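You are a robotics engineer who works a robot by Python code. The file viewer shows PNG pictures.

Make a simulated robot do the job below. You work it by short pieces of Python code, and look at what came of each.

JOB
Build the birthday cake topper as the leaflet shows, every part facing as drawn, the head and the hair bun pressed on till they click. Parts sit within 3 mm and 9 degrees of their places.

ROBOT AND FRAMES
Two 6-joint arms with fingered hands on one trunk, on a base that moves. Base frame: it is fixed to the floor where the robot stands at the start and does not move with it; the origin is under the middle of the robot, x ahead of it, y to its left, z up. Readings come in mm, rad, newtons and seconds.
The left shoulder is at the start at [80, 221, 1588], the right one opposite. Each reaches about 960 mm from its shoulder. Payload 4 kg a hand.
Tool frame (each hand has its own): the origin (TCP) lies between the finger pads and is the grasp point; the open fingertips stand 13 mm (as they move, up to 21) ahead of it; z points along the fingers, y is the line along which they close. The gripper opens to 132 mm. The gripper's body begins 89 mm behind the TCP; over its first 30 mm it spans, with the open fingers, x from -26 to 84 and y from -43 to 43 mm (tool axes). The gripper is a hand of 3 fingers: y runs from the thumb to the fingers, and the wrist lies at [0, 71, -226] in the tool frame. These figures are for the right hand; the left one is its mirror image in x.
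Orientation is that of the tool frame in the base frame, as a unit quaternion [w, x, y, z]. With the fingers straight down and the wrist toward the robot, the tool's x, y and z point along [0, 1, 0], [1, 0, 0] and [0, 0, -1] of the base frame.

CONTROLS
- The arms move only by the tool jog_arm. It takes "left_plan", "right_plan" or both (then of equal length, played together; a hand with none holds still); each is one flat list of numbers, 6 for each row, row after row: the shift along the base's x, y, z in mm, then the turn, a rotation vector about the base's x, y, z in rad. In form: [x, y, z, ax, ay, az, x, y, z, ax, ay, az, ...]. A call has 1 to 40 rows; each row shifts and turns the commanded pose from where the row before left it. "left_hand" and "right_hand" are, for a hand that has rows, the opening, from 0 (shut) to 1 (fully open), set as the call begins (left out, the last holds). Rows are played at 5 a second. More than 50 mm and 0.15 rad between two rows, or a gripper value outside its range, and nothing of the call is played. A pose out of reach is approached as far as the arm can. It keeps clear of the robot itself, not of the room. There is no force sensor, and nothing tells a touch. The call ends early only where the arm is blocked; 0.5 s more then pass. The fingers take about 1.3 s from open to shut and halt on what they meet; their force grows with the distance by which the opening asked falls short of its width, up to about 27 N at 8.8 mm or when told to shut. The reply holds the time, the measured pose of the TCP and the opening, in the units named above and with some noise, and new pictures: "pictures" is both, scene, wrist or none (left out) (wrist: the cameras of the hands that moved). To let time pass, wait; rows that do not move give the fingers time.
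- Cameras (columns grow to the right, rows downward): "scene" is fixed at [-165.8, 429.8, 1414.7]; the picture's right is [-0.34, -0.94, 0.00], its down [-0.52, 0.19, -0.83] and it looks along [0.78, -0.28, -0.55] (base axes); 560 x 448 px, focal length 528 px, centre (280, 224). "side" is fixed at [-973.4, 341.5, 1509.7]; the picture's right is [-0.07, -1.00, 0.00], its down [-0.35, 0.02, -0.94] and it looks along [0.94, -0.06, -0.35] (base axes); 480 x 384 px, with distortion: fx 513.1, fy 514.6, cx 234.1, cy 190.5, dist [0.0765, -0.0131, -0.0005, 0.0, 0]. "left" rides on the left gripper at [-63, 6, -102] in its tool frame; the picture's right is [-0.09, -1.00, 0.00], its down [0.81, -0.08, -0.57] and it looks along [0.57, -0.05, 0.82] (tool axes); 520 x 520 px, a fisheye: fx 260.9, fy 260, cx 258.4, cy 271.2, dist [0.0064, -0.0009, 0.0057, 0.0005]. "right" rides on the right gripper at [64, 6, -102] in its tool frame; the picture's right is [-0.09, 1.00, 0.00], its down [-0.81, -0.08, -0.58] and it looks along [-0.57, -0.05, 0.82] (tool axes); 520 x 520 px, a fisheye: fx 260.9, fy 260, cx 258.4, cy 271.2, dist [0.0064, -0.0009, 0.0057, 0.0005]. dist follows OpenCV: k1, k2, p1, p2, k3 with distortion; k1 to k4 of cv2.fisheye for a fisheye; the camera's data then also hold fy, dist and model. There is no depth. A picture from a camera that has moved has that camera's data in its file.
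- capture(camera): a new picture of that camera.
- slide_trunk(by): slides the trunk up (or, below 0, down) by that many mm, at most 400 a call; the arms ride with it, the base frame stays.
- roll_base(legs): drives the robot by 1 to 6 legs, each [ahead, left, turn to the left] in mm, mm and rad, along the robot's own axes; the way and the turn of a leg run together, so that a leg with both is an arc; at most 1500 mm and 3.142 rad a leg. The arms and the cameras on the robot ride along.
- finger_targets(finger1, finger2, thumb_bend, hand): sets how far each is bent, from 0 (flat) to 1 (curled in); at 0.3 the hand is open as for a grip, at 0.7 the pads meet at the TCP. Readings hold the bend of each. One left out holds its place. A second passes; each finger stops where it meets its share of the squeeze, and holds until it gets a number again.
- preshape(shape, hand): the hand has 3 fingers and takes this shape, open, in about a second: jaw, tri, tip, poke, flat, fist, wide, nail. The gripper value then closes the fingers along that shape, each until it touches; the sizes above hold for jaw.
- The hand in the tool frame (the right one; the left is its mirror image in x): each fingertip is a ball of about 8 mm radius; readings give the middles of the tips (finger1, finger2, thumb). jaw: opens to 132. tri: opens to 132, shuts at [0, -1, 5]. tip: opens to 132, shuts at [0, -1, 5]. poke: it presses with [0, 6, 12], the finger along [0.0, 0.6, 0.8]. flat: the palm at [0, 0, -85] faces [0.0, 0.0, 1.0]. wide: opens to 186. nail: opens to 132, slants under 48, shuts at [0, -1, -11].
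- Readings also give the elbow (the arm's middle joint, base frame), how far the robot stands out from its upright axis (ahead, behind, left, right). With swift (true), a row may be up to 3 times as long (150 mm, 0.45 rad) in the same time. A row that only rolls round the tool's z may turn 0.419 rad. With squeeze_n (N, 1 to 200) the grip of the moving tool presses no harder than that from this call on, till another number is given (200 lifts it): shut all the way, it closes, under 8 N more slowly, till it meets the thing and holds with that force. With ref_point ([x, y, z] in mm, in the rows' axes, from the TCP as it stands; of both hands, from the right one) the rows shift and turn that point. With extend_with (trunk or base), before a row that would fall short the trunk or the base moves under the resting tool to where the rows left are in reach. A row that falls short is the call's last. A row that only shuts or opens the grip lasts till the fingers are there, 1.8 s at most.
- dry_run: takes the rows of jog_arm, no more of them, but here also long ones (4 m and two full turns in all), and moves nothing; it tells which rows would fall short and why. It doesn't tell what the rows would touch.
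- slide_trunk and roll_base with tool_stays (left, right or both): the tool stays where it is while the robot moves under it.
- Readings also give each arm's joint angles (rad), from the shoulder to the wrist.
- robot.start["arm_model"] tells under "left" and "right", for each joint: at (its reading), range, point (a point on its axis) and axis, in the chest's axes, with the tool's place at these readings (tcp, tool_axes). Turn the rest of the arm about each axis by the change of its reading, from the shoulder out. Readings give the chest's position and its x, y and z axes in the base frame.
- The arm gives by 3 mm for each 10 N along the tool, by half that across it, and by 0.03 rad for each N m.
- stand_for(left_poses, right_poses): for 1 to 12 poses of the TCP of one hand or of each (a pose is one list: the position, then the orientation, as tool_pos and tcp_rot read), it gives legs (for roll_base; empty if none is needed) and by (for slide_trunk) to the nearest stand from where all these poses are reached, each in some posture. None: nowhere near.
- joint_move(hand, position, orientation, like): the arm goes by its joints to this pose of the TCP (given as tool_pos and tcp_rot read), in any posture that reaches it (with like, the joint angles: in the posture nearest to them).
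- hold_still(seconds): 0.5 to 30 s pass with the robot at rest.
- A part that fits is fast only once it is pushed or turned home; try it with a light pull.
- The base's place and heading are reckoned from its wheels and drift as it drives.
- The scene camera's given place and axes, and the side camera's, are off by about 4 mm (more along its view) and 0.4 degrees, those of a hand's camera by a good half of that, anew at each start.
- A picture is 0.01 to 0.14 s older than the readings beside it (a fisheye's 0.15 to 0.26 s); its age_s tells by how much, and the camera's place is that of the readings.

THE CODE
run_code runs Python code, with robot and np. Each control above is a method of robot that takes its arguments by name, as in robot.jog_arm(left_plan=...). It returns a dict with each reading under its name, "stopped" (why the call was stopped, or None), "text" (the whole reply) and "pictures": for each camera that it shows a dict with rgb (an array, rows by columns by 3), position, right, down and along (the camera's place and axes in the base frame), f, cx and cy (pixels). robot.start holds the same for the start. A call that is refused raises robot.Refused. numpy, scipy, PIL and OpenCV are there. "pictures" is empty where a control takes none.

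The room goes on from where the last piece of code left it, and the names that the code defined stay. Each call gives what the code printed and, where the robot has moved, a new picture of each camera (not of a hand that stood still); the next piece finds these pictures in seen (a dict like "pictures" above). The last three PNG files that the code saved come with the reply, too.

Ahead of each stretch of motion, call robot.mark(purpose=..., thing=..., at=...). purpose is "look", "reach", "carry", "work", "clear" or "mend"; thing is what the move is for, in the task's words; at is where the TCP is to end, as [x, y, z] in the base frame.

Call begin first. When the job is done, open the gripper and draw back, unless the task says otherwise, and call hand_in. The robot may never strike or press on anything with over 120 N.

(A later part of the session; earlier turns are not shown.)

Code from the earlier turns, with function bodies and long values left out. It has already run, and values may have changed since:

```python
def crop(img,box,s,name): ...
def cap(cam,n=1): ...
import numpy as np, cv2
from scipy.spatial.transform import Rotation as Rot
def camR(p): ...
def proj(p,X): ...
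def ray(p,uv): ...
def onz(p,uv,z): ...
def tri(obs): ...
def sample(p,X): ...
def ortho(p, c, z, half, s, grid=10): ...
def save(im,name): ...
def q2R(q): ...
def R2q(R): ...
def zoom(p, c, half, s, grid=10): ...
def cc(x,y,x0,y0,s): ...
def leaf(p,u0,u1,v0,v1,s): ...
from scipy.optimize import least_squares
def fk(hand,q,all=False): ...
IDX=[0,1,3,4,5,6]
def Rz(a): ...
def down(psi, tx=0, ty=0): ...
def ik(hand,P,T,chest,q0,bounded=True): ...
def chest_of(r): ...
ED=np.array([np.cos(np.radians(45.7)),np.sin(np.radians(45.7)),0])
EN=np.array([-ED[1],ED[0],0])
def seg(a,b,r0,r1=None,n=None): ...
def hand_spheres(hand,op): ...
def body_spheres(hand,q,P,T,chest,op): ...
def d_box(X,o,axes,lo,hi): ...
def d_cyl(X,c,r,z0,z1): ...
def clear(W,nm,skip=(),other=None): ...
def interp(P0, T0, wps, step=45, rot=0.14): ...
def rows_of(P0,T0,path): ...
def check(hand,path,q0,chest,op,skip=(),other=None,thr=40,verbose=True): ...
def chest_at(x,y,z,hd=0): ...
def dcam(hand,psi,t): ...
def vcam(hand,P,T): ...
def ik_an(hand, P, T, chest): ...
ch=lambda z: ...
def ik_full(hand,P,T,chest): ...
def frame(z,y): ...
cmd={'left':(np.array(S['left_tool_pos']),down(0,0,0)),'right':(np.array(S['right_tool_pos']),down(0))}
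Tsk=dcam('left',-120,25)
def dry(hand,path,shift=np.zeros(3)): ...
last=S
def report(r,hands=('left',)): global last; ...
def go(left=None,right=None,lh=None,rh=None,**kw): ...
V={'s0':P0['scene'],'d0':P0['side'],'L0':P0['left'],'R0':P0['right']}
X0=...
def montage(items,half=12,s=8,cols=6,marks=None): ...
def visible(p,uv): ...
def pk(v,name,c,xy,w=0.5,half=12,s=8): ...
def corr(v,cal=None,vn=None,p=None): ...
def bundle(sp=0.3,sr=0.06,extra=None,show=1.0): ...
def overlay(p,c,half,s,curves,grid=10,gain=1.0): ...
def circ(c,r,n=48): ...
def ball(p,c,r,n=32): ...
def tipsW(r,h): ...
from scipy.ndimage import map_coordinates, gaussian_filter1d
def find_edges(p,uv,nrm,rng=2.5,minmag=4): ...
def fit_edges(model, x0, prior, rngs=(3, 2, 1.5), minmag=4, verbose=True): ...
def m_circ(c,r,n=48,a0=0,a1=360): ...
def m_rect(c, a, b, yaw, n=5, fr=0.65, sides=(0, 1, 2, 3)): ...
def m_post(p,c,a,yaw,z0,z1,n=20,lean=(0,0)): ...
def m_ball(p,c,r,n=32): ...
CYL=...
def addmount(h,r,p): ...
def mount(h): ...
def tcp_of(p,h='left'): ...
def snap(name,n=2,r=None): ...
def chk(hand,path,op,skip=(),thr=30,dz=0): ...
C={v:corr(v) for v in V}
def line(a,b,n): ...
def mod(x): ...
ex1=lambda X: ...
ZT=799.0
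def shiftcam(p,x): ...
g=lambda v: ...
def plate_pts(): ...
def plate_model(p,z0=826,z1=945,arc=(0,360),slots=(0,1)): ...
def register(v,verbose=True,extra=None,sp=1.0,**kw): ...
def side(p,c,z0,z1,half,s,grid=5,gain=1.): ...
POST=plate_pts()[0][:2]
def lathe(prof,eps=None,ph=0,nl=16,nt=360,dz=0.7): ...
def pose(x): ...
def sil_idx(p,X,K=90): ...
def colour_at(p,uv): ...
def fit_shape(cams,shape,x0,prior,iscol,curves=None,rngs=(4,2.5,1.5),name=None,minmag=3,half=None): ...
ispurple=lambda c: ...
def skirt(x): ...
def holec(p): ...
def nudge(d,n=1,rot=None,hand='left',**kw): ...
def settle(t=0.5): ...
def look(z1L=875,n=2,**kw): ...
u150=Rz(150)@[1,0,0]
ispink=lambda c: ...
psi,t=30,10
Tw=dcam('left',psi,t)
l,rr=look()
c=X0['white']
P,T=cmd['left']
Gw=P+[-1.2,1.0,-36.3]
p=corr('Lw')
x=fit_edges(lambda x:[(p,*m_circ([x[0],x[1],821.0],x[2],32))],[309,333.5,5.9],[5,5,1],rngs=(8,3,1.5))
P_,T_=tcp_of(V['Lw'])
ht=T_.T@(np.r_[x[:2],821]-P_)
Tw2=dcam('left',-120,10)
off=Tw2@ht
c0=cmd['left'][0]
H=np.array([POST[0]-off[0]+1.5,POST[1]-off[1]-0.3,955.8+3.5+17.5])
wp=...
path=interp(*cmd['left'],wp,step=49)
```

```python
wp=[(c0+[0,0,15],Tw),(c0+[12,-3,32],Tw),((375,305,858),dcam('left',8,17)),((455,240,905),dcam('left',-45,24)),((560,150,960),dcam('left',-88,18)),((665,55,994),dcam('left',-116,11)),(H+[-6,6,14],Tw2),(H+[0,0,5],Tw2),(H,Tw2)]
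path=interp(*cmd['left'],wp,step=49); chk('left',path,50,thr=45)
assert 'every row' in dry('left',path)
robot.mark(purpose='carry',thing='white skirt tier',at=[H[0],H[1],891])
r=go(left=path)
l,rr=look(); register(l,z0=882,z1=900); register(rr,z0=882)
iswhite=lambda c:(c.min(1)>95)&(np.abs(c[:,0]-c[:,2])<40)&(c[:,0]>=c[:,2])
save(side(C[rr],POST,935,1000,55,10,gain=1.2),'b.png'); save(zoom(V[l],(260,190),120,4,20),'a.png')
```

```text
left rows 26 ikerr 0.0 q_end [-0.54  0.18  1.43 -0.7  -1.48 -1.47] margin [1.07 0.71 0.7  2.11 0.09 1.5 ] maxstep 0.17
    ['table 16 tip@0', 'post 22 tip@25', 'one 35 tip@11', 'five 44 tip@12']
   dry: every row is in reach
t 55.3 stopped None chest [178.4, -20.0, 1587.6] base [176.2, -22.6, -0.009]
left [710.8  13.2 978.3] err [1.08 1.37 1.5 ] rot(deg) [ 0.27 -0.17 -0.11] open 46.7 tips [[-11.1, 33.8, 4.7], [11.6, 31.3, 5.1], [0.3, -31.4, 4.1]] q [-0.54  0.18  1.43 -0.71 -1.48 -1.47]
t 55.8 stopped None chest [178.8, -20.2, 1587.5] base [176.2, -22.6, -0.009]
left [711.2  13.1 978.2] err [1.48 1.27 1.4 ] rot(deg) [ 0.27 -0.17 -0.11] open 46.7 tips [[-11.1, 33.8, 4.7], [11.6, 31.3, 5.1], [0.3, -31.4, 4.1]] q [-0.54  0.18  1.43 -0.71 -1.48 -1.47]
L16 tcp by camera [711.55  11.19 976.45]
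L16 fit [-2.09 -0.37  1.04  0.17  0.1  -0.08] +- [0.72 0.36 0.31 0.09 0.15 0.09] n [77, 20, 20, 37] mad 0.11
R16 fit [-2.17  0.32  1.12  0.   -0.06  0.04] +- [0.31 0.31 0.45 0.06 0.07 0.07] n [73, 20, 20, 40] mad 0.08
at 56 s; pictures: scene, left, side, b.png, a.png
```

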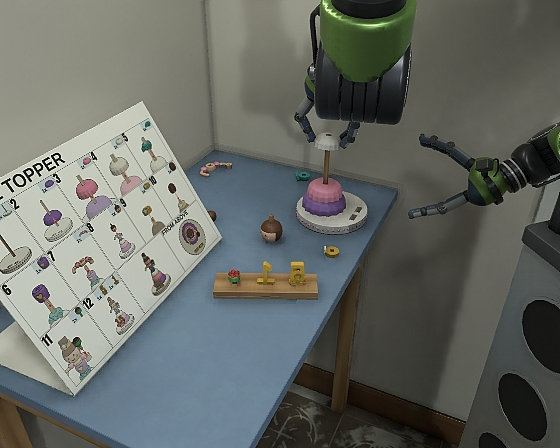

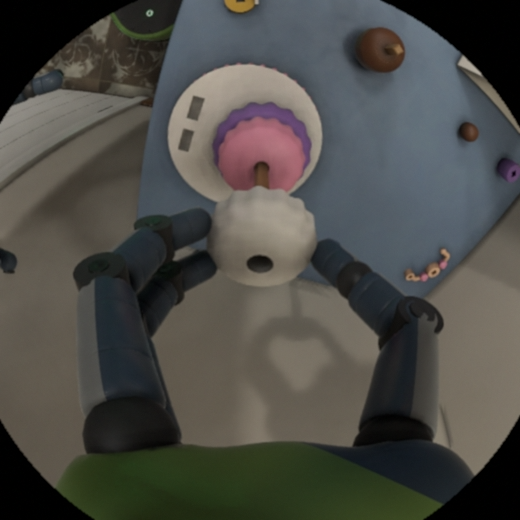

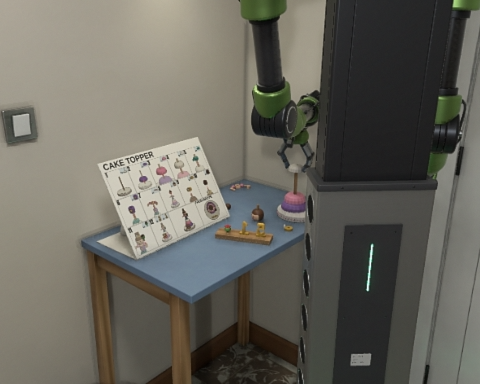

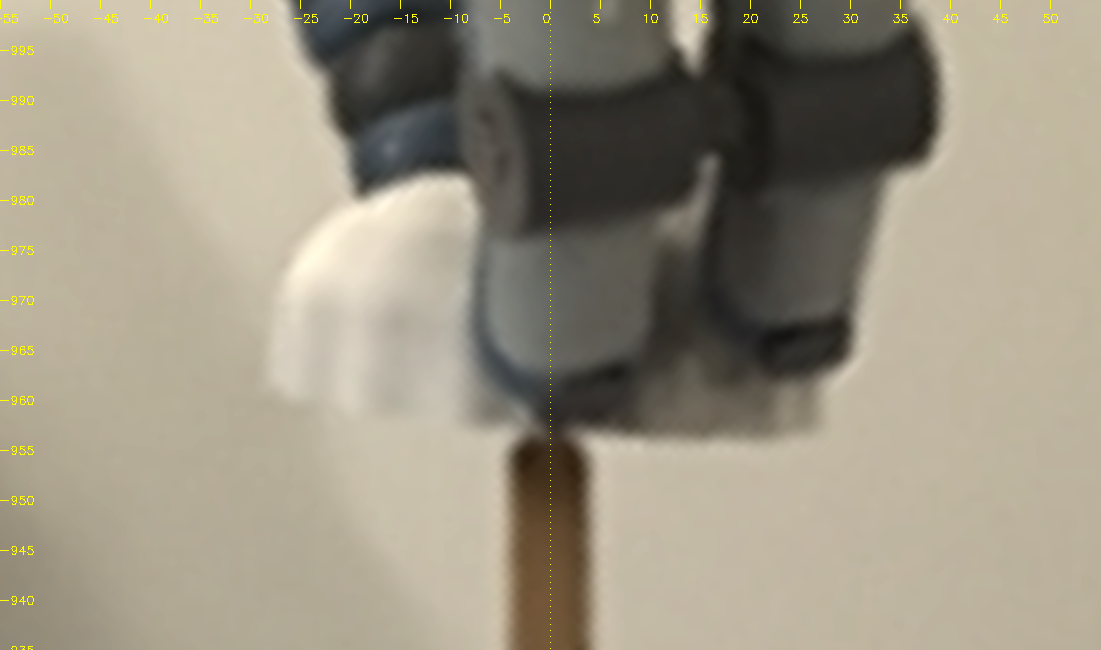

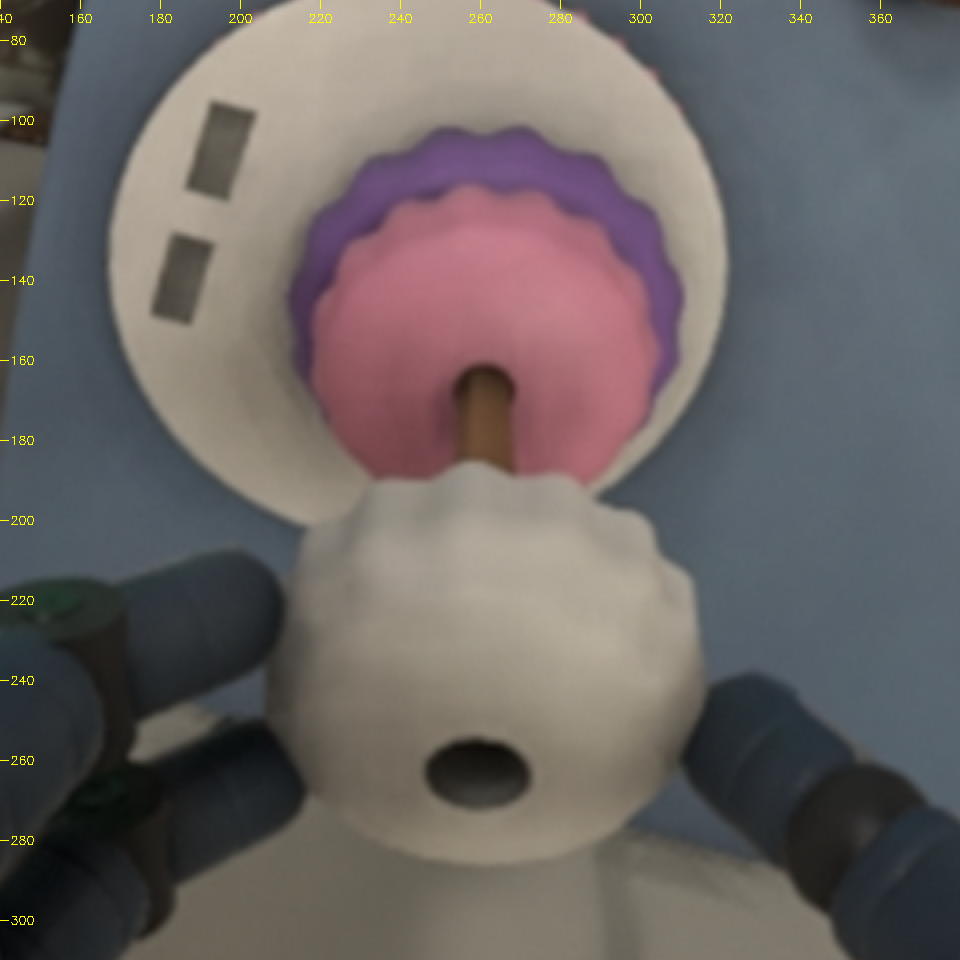

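```python
class NotDark:
    pass
def fit_shape2(cams,shape,x0,prior,okf,curves=None,rngs=(4,2.5,1.5),name=None,minmag=2,half=None):
    x=np.array(x0,float); prior=np.array(prior,float)
    for rg in rngs:
        E=[]; X=shape(x)
        for k,p in enumerate(cams):
            i,n=sil_idx(p,X); e,ok=find_edges(p,proj(p,X[i]),n,rg,minmag)
            ok&=okf(k,e,colour_at(p,e-2*n),colour_at(p,e+2.5*n)); E.append((p,i[ok],e[ok],n[ok]))
        F=[]
        for p,Y,Tn in (curves(x) if curves else []):
            uv=proj(p,Y); t=proj(p,Y+0.05*Tn)-uv; t/=np.linalg.norm(t,axis=1)[:,None]; n=np.c_[-t[:,1],t[:,0]]
            e,ok=find_edges(p,uv,n,rg,minmag); F.append((e,n,ok))
        def f(y):
            X=shape(y); r=[((proj(p,X[i])-e)*n).sum(1)/.3 for p,i,e,n in E]
            if curves: r+=[(((proj(p,Y)-e)*n).sum(1))[ok]/0.3 for (p,Y,_),(e,n,ok) in zip(curves(y),F)]
            return np.concatenate(r+[(y-x0)/prior])
        s=least_squares(f,x,loss='cauchy',f_scale=1.5); x=s.x
    print('fit',x,'\n +-',np.sqrt(np.diag(np.linalg.inv(s.jac.T@s.jac))),'n',[len(e[1]) for e in E],[int(q[2].sum()) for q in F],'mad %.2f'%np.median(np.abs(f(x)[:-len(x)]*.3)))
    if name:
        X=shape(x); ims=[]
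        for p,i,e,n in E:
            uv=proj(p,X); c=(uv.max(0)+uv.min(0))/2; h=half or (uv.max(0)-uv.min(0)).max()*0.65+4
            cv=[X[sil_idx(p,X)[0]],X[i]]+[Y for q,Y,_ in (curves(x) if curves else []) if q is p]
            ims.append(cv2.resize(overlay(p,c,h,350/h,cv,10,1.3),(700,700)))
        save(np.hstack(ims),name)
    return x
okw=lambda k,e,ci,co:(ci.min(1)>88)&(co.max(1)>80)
x0=[POST[0],POST[1],959.5,2.5,2.5,140,26.6,0.9,0.1,2.2,17,8,22]
xk=fit_shape2([C[l],C[rr]],skirt,x0,[3,3,3,6,6,8,1,.5,.5,1,1,2,.3],okw,holec(C[l]),name='a.png',rngs=(5,3,2,1.5))
print('offset',xk[:2]-POST)
```

```text
fit [706.99   9.57 959.48   3.45   3.02 136.42  26.86   0.82   0.03   3.71  17.08  10.43  22.33] 
 +- [0.1  0.08 0.15 0.2  0.3  0.23 0.09 0.04 0.2  0.38 0.42 0.22 0.13] n [61, 23] [24] mad 0.10
offset [0.01 0.3 ]
at 56 s; pictures: a.png
```

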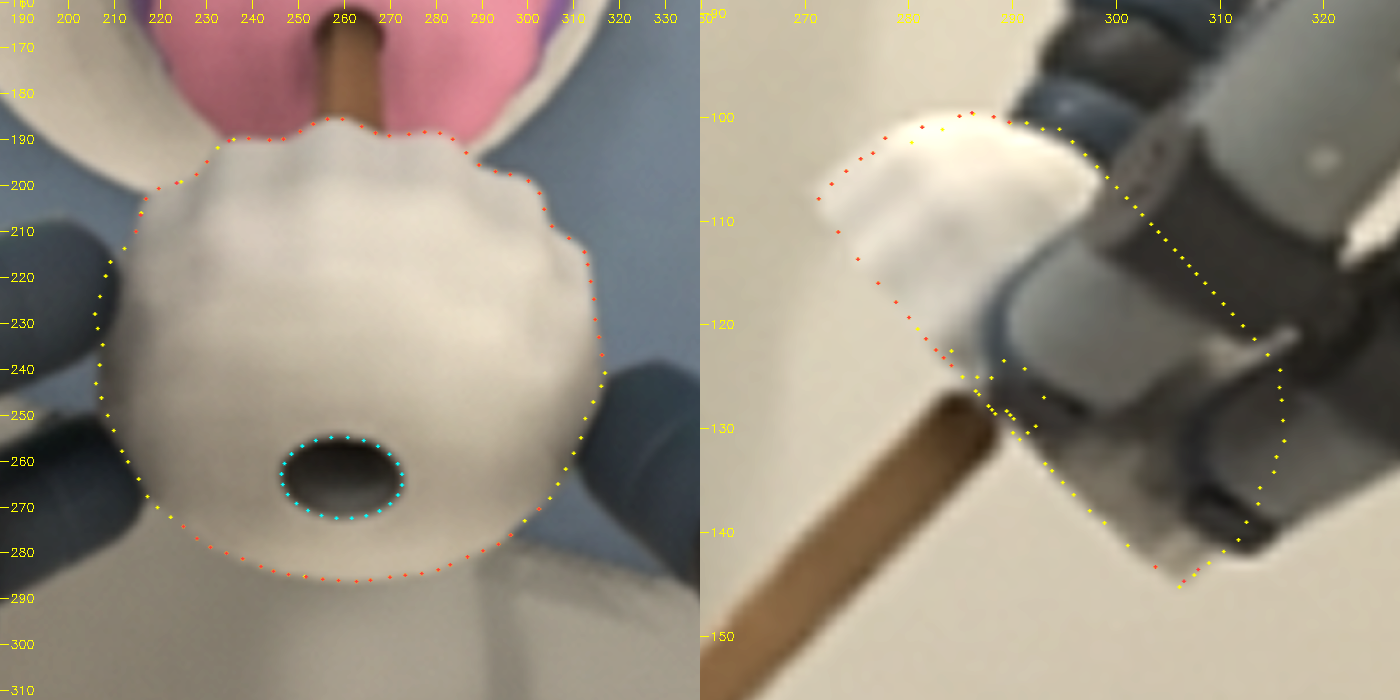

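```python
def about(pt,rot,d=(0,0,0),hand='left'):
    P,T=cmd[hand]; Q=Rot.from_rotvec(np.radians(rot)).as_matrix(); pt=np.array(pt,float)
    return pt+Q@(P-pt)+np.array(d,float),Q@T
Pt=tcp_of(shiftcam(V[l],np.r_[C[l]['position']-corr(l,vn={})['position'],0,0,0]))[0]; print('registered tcp - cmd',Pt-cmd['left'][0])
pv=xk[:3]-(Pt-cmd['left'][0])
r=go(left=interp(*cmd['left'],[(*about(pv,[-3.2,-2.8,0],[0.1,-0.3,-1.5]),2)]))
l,rr=look(); register(l,z0=882,z1=900); register(rr,z0=882)
x0=xk.copy(); x0[:5]+=[0,-.3,-1.5,-3.2,-2.8]
xk2=fit_shape2([C[l],C[rr]],skirt,x0,[3,3,3,3,3,3]+[.15]*7,okw,holec(C[l]),name='a.png',rngs=(3,2,1.5))
print('offset',xk2[:2]-POST)
save(side(C[rr],POST,935,1000,55,10,gain=1.2),'b.png')
```

```text
registered tcp - cmd [-0.27 -1.01  0.7 ]
t 57.3 stopped None chest [178.6, -20.0, 1587.6] base [176.2, -22.6, -0.009]
left [710.5  13.6 977.2] err [1.56 1.06 1.9 ] rot(deg) [-0.18  0.15 -0.04] open 46.3 tips [[-11.1, 33.8, 4.7], [11.6, 31.3, 5.1], [0.3, -31.4, 4.1]] q [-0.52  0.13  1.48 -0.68 -1.42 -1.44]
t 57.8 stopped None chest [178.6, -20.1, 1587.5] base [176.2, -22.6, -0.009]
left [710.5  13.5 977.1] err [1.56 0.96 1.8 ] rot(deg) [-0.18  0.15 -0.04] open 46.3 tips [[-11.1, 33.8, 4.7], [11.6, 31.3, 5.1], [0.3, -31.4, 4.1]] q [-0.52  0.13  1.48 -0.68 -1.42 -1.44]
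L17 tcp by camera [709.33  11.98 976.04]
L17 fit [-1.32 -0.3   0.92  0.1   0.14 -0.13] +- [0.81 0.34 0.38 0.09 0.17 0.11] n [78, 20, 20, 38] mad 0.13
R17 fit [-2.11  0.06  1.39 -0.01 -0.03  0.09] +- [0.34 0.35 0.43 0.06 0.07 0.08] n [72, 20, 20, 40] mad 0.10
fit [706.02   9.2  959.12  -0.15   0.6  136.09  26.8    0.8    0.02   3.77  17.1   10.43  22.3 ] 
 +- [0.09 0.07 0.12 0.18 0.23 0.24 0.06 0.04 0.1  0.13 0.13 0.12 0.09] n [62, 24] [24] mad 0.10
offset [-0.96 -0.06]
at 58 s; pictures: scene, left, side, a.png, b.png
```

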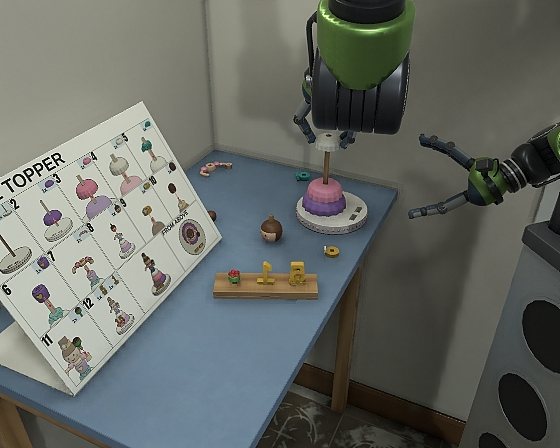

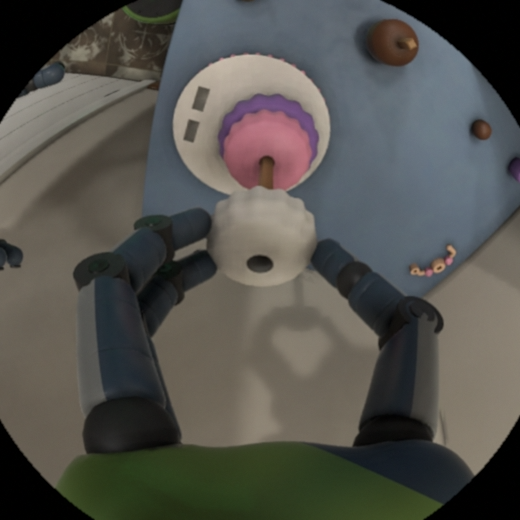

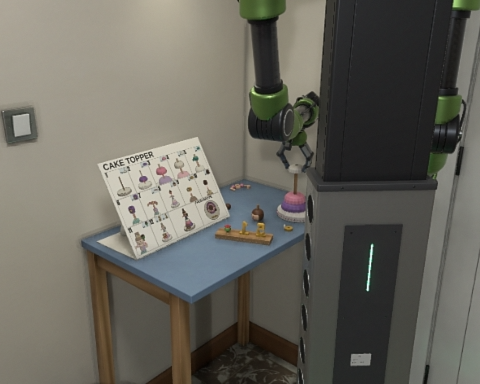

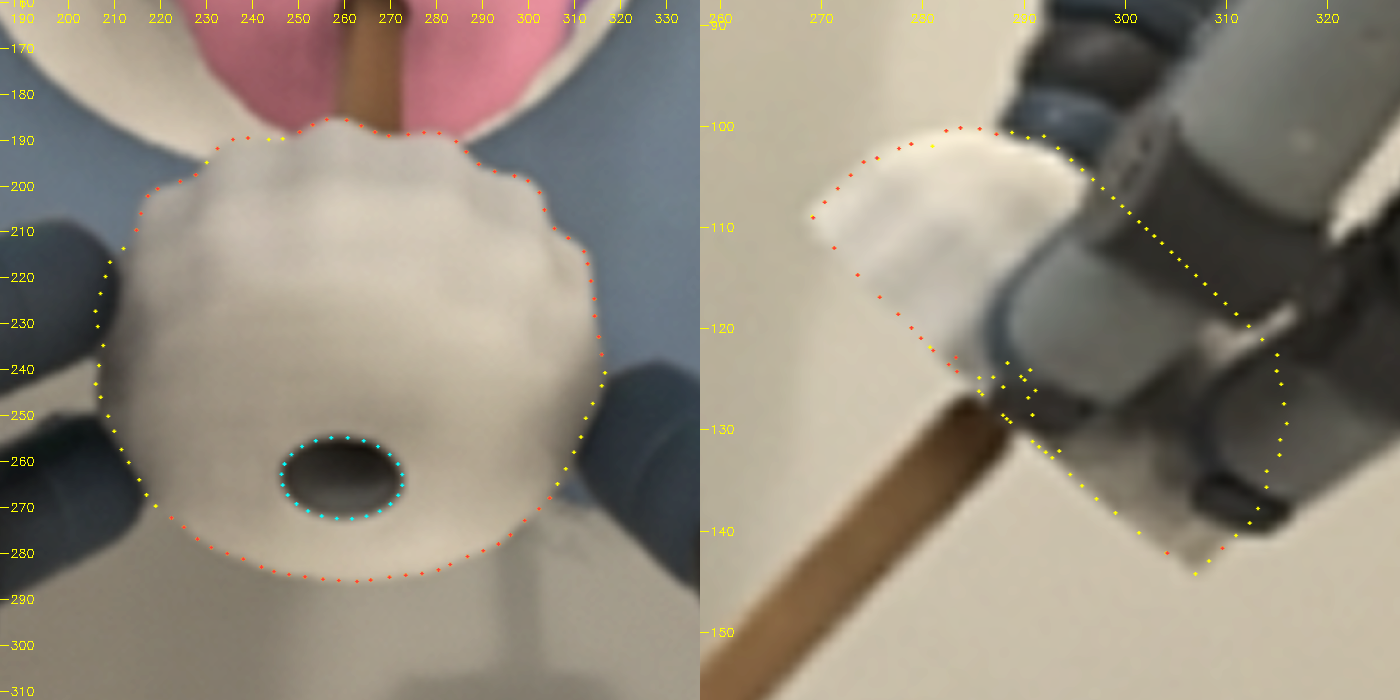

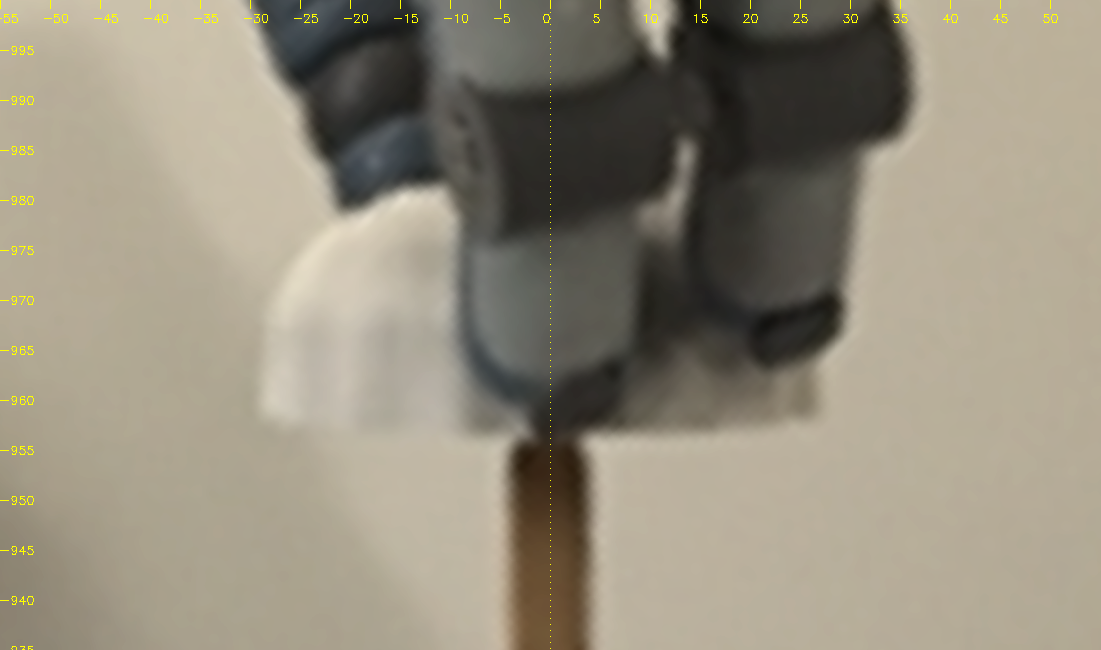

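```python
P,T=cmd['left']; d=np.array([1.0,-0.3,0])
r=go(left=interp(P,T,[(P+d+[0,0,-1.5],T,1),(P+d+[0,0,-14],T,3)]))
l,rr=look(); register(l,z1=0); register(rr,z0=882,z1=935)
x0=xk2.copy(); x0[:3]+=d+[0,0,-14]
xk3=fit_shape2([C[l],C[rr]],skirt,x0,[3,3,3,3,3,3]+[.15]*7,okw,holec(C[l]),rngs=(3,2,1.5))
print('offset',xk3[:2]-POST)
save(side(C[rr],POST,925,990,55,10,gain=1.2),'b.png')
```

```text
t 59.0 stopped None chest [178.7, -20.1, 1587.6] base [176.2, -22.6, -0.009]
left [710.5  14.4 963.3] err [0.56 2.16 2.  ] rot(deg) [-0.18  0.15 -0.04] open 46.3 tips [[-11.1, 33.8, 4.7], [11.6, 31.3, 5.1], [0.3, -31.4, 4.1]] q [-0.52  0.14  1.44 -0.69 -1.39 -1.41]
t 59.5 stopped None chest [178.6, -20.1, 1587.5] base [176.2, -22.6, -0.009]
left [710.3  14.1 963. ] err [0.36 1.86 1.7 ] rot(deg) [-0.18  0.15 -0.04] open 46.3 tips [[-11.1, 33.8, 4.7], [11.6, 31.3, 5.1], [0.3, -31.4, 4.1]] q [-0.52  0.14  1.44 -0.69 -1.39 -1.41]
L18 tcp by camera [709.89  11.46 962.66]
L18 fit [-1.62  0.2   0.44  0.1   0.03 -0.05] +- [0.43 0.51 0.24 0.12 0.1  0.08] n [77, 20, 20] mad 0.10
R18 fit [-2.13  0.06  1.34  0.01 -0.04  0.09] +- [0.33 0.34 0.43 0.06 0.07 0.08] n [71, 20, 20, 40] mad 0.09
fit [706.69   9.24 945.25  -0.11   0.53 136.11  26.87   0.82   0.03   3.78  17.1   10.44  22.27] 
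 +- [0.1  0.07 0.14 0.19 0.24 0.23 0.07 0.04 0.1  0.12 0.13 0.12 0.09] n [65, 24] [24] mad 0.11
offset [-0.29 -0.03]
at 60 s; pictures: scene, left, side, b.png
```

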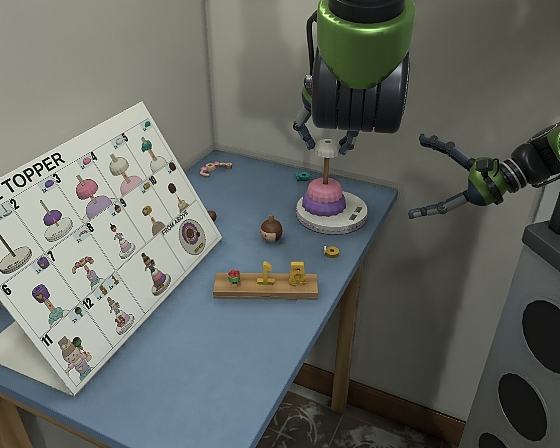

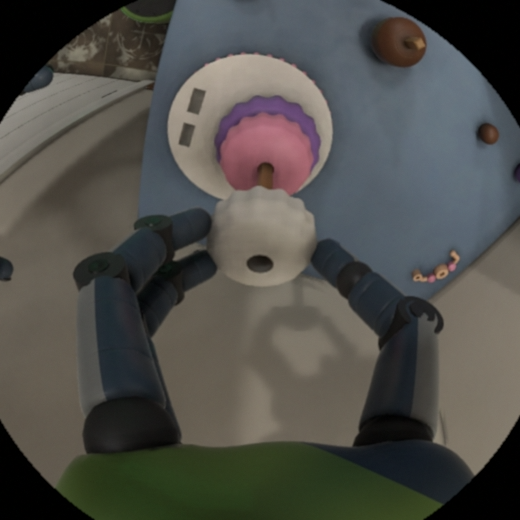

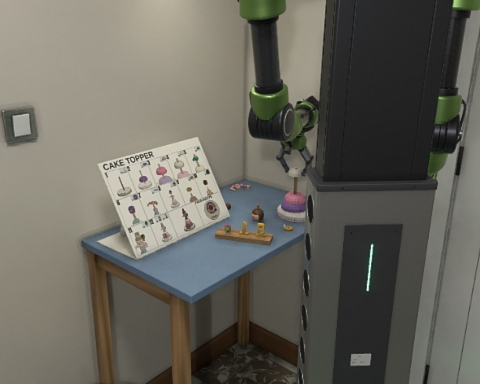

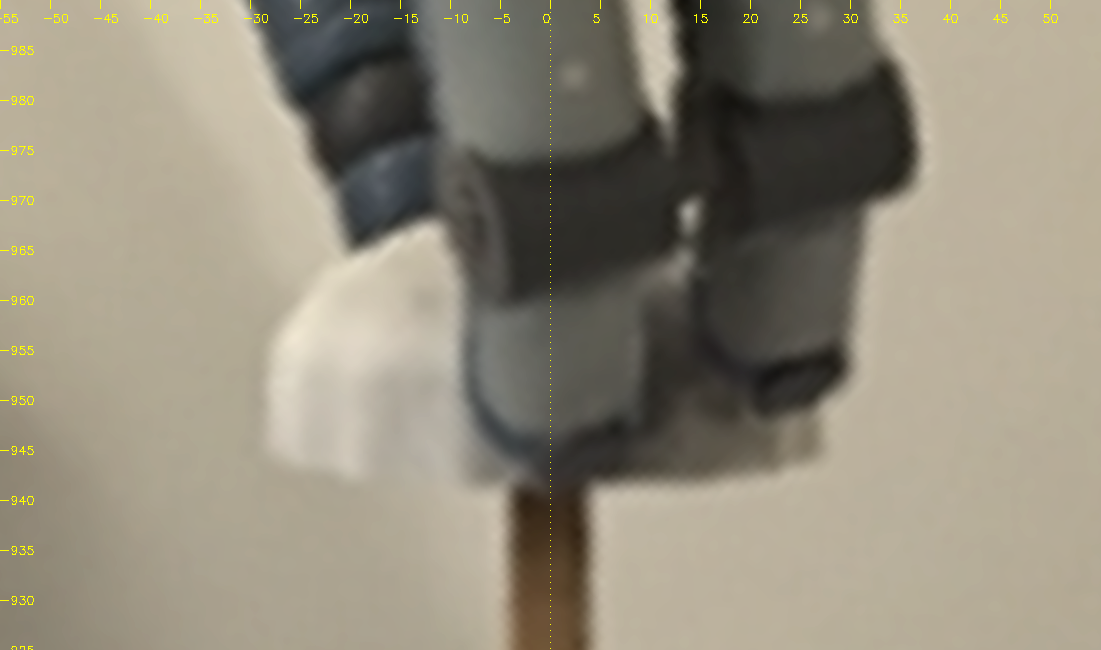

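```python
P,T=cmd['left']; d=np.array([0.2,0,0])
r=go(left=interp(P,T,[(P+d+[0,0,-62],T,5),(P+d+[0,0,-70.8],T,2)]))
robot.mark(purpose='clear',thing='white skirt tier',at=cmd['left'][0].tolist())
r=go(left=[cmd['left']],lh=66/132)
V['Lx']=cap('left',2); V['Rx']=cap('right',2); register('Rx',z1=0); register('Lx',z1=0)
CYL['white']=(tuple(POST),28,873,896)
c=X0['sash']
save(np.hstack([ortho(C['R0'],c,811,30,9,10),ortho(C['L2'],c,811,30,9,10),ortho(corr('L0'),c,811,30,9,10)]),'a.png')
save(np.hstack([side(corr('L3'),c,785,825,30,9),side(C['R2'],c,785,825,30,9),side(C['Lx'],c,785,825,30,9)]),'b.png')
save(side(C['Rx'],POST,790,990,90,5,10,gain=1.3),'c.png')
```

```text
t 61.5 stopped None chest [178.7, -20.1, 1587.6] base [176.2, -22.6, -0.009]
left [711.6  12.7 891.6] err [1.46 0.46 1.1 ] rot(deg) [-0.18  0.15 -0.04] open 46.3 tips [[-11.1, 33.8, 4.7], [11.6, 31.3, 5.1], [0.3, -31.4, 4.1]] q [-0.52  0.19  1.16 -0.73 -1.21 -1.26]
t 62.6 stopped None chest [178.6, -20.1, 1587.5] base [176.2, -22.6, -0.009]
left [711.4  12.8 891.6] err [1.26 0.56 1.1 ] rot(deg) [-0.18  0.15 -0.04] open 65.6 tips [[-12.1, 41.4, 5.7], [11.8, 41.2, 4.5], [-0.1, -41.7, 4.3]] q [-0.52  0.19  1.16 -0.73 -1.21 -1.26]
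Rx fit [-2.01  0.05  1.34  0.05  0.02  0.03] +- [0.31 0.32 0.44 0.07 0.07 0.08] n [72, 20, 20] mad 0.11
Lx fit [-2.31  0.05 -0.01  0.24  0.04 -0.15] +- [0.32 0.37 0.21 0.12 0.09 0.09] n [68, 20, 20] mad 0.13
at 63 s; pictures: scene, left, side, a.png, b.png, c.png
```

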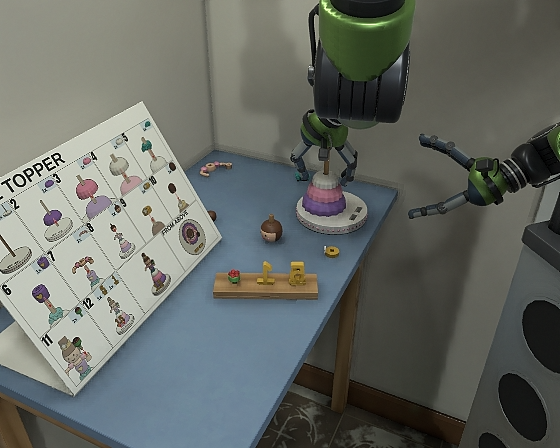

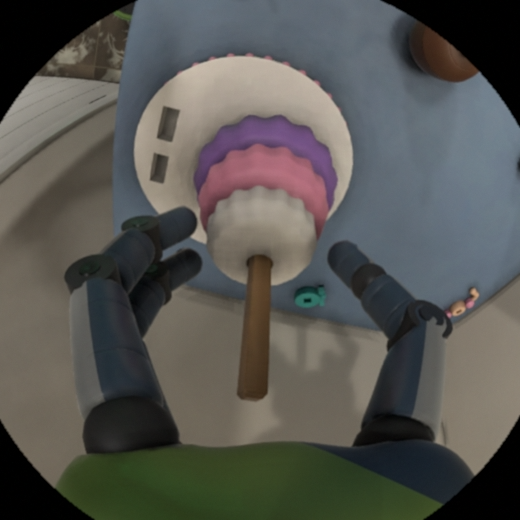

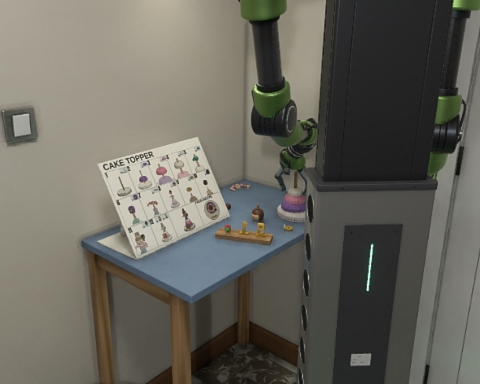

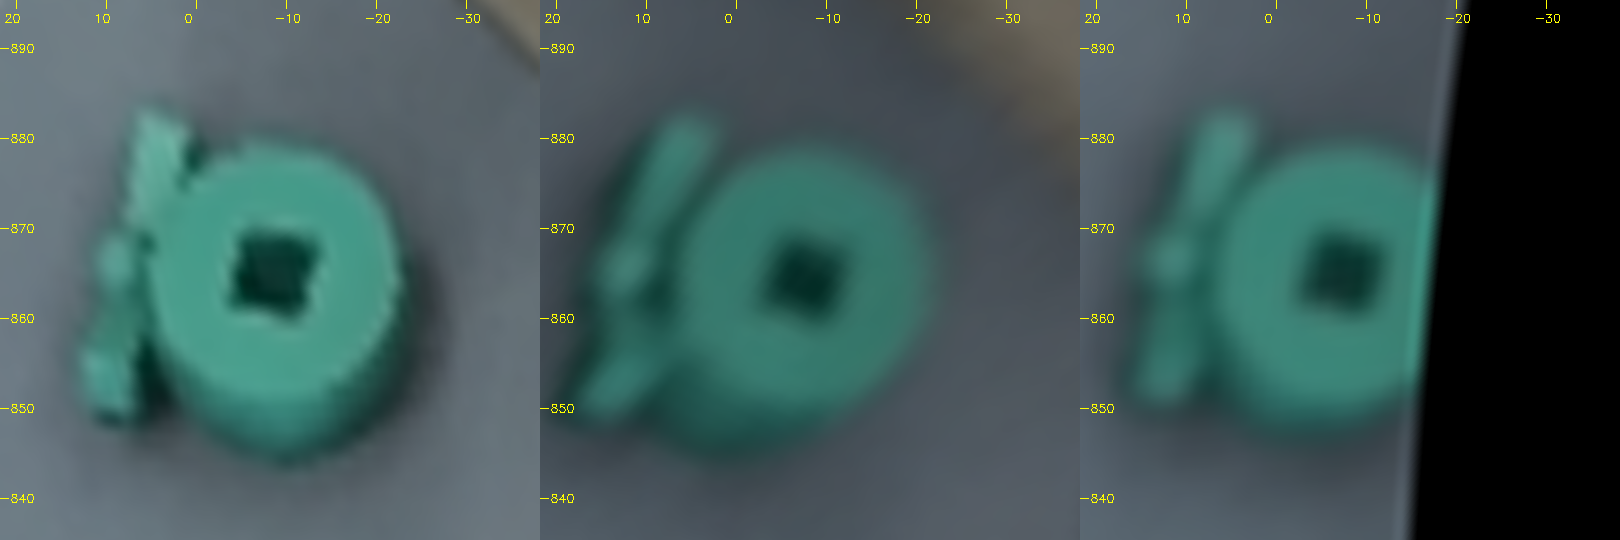

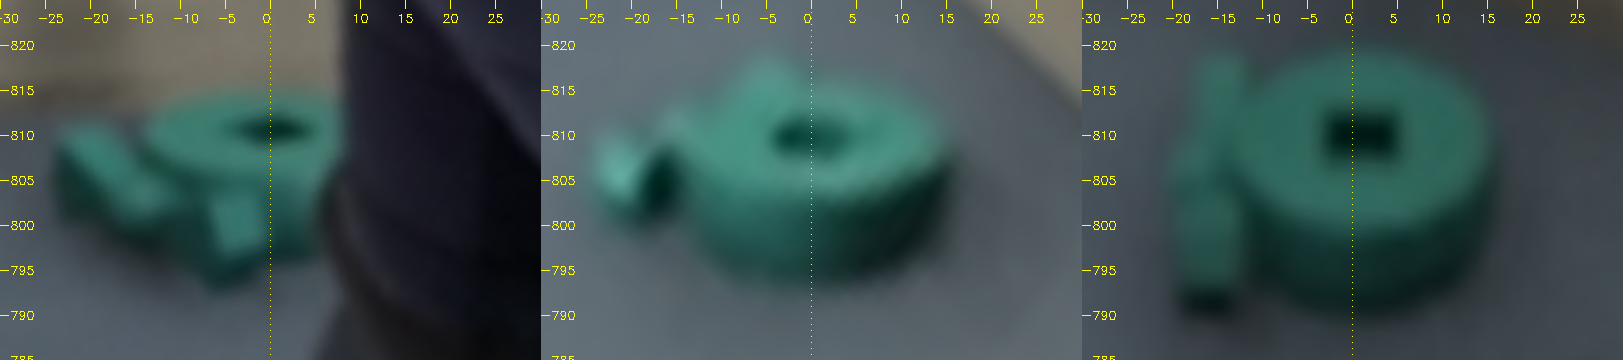

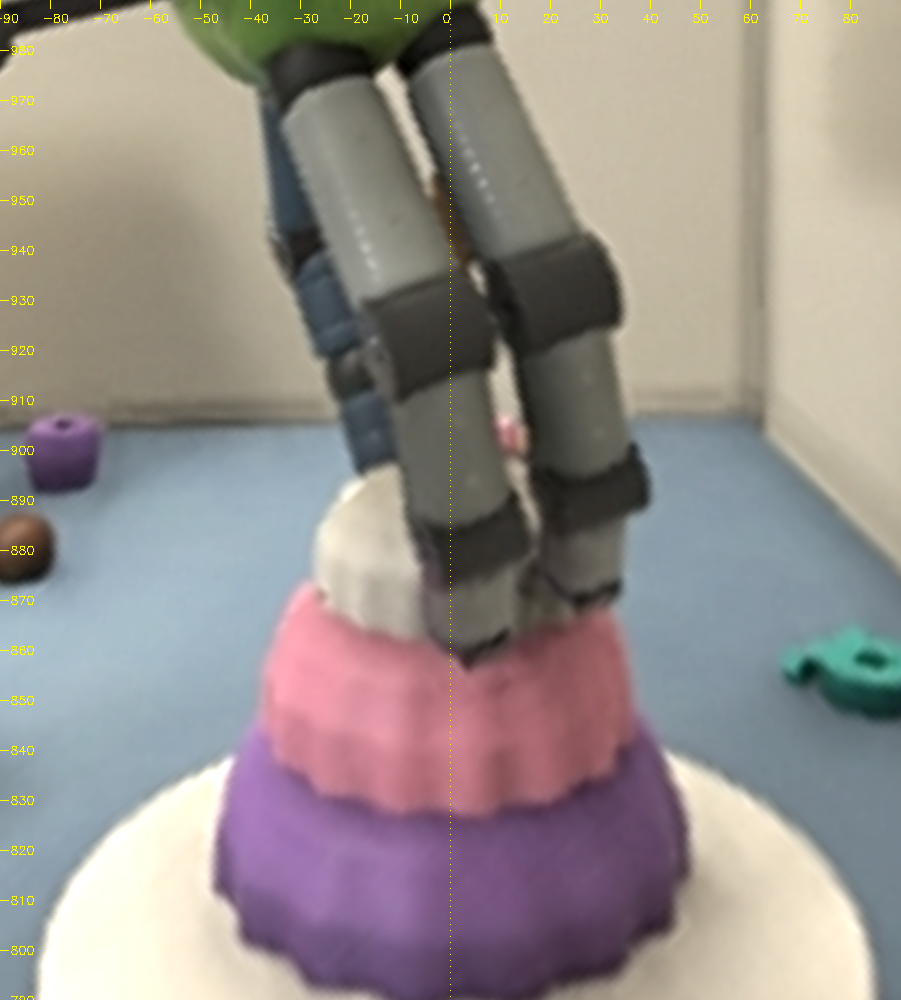

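```python
# wall corner: darkest vertical line, from well separated views
def dark_line(p,c,z0,z1):
    im=side(p,c,z0,z1,50,2,0).astype(float).sum(2).mean(0); im=gaussian_filter1d(im,2); g=np.gradient(im)
    return im,np.arange(-50,50.01,.5)
for v in ('L0','L2','L3','R1','R2','L11'):
    p=C.get(v,corr(v)); im,a=dark_line(p,X0['BR'],840,900); d=X0['BR'][:2]-p['position'][:2]
    print(v,'bearing %.1f'%np.degrees(np.arctan2(d[1],d[0])),'dark line at lateral %.1f'%a[im.argmin()])
save(np.hstack([side(C['R2'],X0['BR'],770,920,50,4,10,1.3),side(C['L2'],X0['BR'],770,920,50,4,10,1.3),side(corr('s0'),X0['BR'],770,920,50,4,10,1.5)]),'a.png')
ch=chest_of(last); ch=(ch[0]+[3.5,0,-3],ch[1])
for psi in (-30.4,-36):
  for z in (975,971,965,940,910):
    q,e=ik('left',np.r_[POST,z],down(psi),ch,np.array([-.4,.6,0,.6,-.05,-1.9,-.1]),False); print(psi,z,q[IDX],'%.1f'%e)
print(np.array(last['left_joint angles'])[IDX],ik('left',*cmd['left'],ch,np.array(last['left_joint angles']))[0][IDX])
```

```text
L0 bearing -0.1 dark line at lateral 0.0
L2 bearing -3.7 dark line at lateral -0.5
L3 bearing -3.8 dark line at lateral -49.5
R1 bearing 21.6 dark line at lateral -10.0
R2 bearing 28.7 dark line at lateral 3.0
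L11 bearing 12.0 dark line at lateral 50.0
-30.4 975 [-0.41  0.53  0.91 -0.08 -2.14 -0.13] 0.0
-30.4 971 [-0.41  0.54  0.89 -0.08 -2.12 -0.13] 0.0
-30.4 965 [-0.41  0.55  0.86 -0.08 -2.1  -0.13] 0.0
-30.4 940 [-0.41  0.59  0.71 -0.08 -1.99 -0.12] 0.0
-30.4 910 [-0.41  0.69  0.43 -0.07 -1.81 -0.1 ] 0.0
-36 975 [-0.43  0.53  0.91 -0.15 -2.13 -0.23] 0.0
-36 971 [-0.43  0.53  0.89 -0.15 -2.11 -0.23] 0.0
-36 965 [-0.43  0.54  0.87 -0.14 -2.09 -0.23] 0.0
-36 940 [-0.43  0.58  0.72 -0.14 -1.99 -0.21] 0.0
-36 910 [-0.43  0.68  0.45 -0.13 -1.81 -0.18] 0.0
[-0.52  0.19  1.16 -0.73 -1.21 -1.26] [-0.52  0.18  1.16 -0.73 -1.22 -1.26]
at 63 s; pictures: a.png
```

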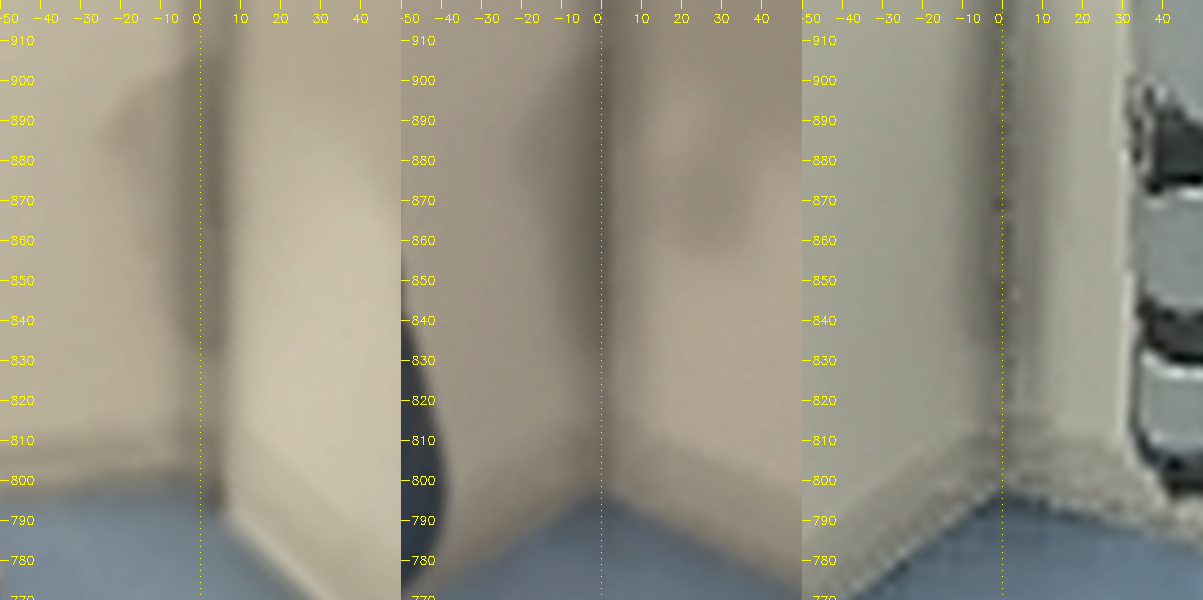

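```python
def planeview(p,o,e1,e2,a0,a1,b0,b1,s,gain=1.,grid=20):
    a=np.arange(a0,a1,1/s); b=np.arange(b1,b0,-1/s)
    im=np.clip(sample(p,np.array(o,float)+a[None,:,None]*np.array(e1)+b[:,None,None]*np.array(e2))*float(gain),0,255).astype(np.uint8)
    for g in np.arange(np.ceil(b0/grid)*grid,b1,grid):
        r_=int(round((b1-g)*s)); cv2.line(im,(0,r_),(8,r_),(255,255,0),1); cv2.putText(im,'%d'%g,(10,r_+4),0,0.4,(255,255,0),1)
    for g in np.arange(np.ceil(a0/grid)*grid,a1,grid):
        r_=int(round((g-a0)*s)); cv2.line(im,(r_,0),(r_,8),(255,255,0),1); cv2.putText(im,'%d'%g,(r_-12,22),0,0.4,(255,255,0),1)
    return im
# floor level: skirting board in table axes (right = -n, up = v)
save(np.hstack([planeview(p,[0,0,0],-EN,ED,600,760,60,460,2.2,2.5,40) for p in (C['R0'],corr('s0'),C['L16'],C['R2'])]),'a.png')
save(np.hstack([planeview(p,[0,0,ZT],-EN,ED,600,720,360,900,2.0,1.3,20) for p in (C['R0'],C['R2'],C['L2'],C['Lx'],corr('L0'))]),'b.png')
P_,T_=tcp_of(V['L16']); s1=seen['scene']; V['sx']=s1
P_,T_=tcp_of(V['Lx'])
save(np.hstack([planeview(corr('sx'),P_,T_[:,1],-T_[:,2],-90,90,-30,130,4,1.6,10),planeview(C['Lx'],P_,T_[:,1],-T_[:,2],-90,90,-30,130,4,1.9,10)]),'c.png')
```

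```text
at 63 s; pictures: a.png, b.png, c.png
```

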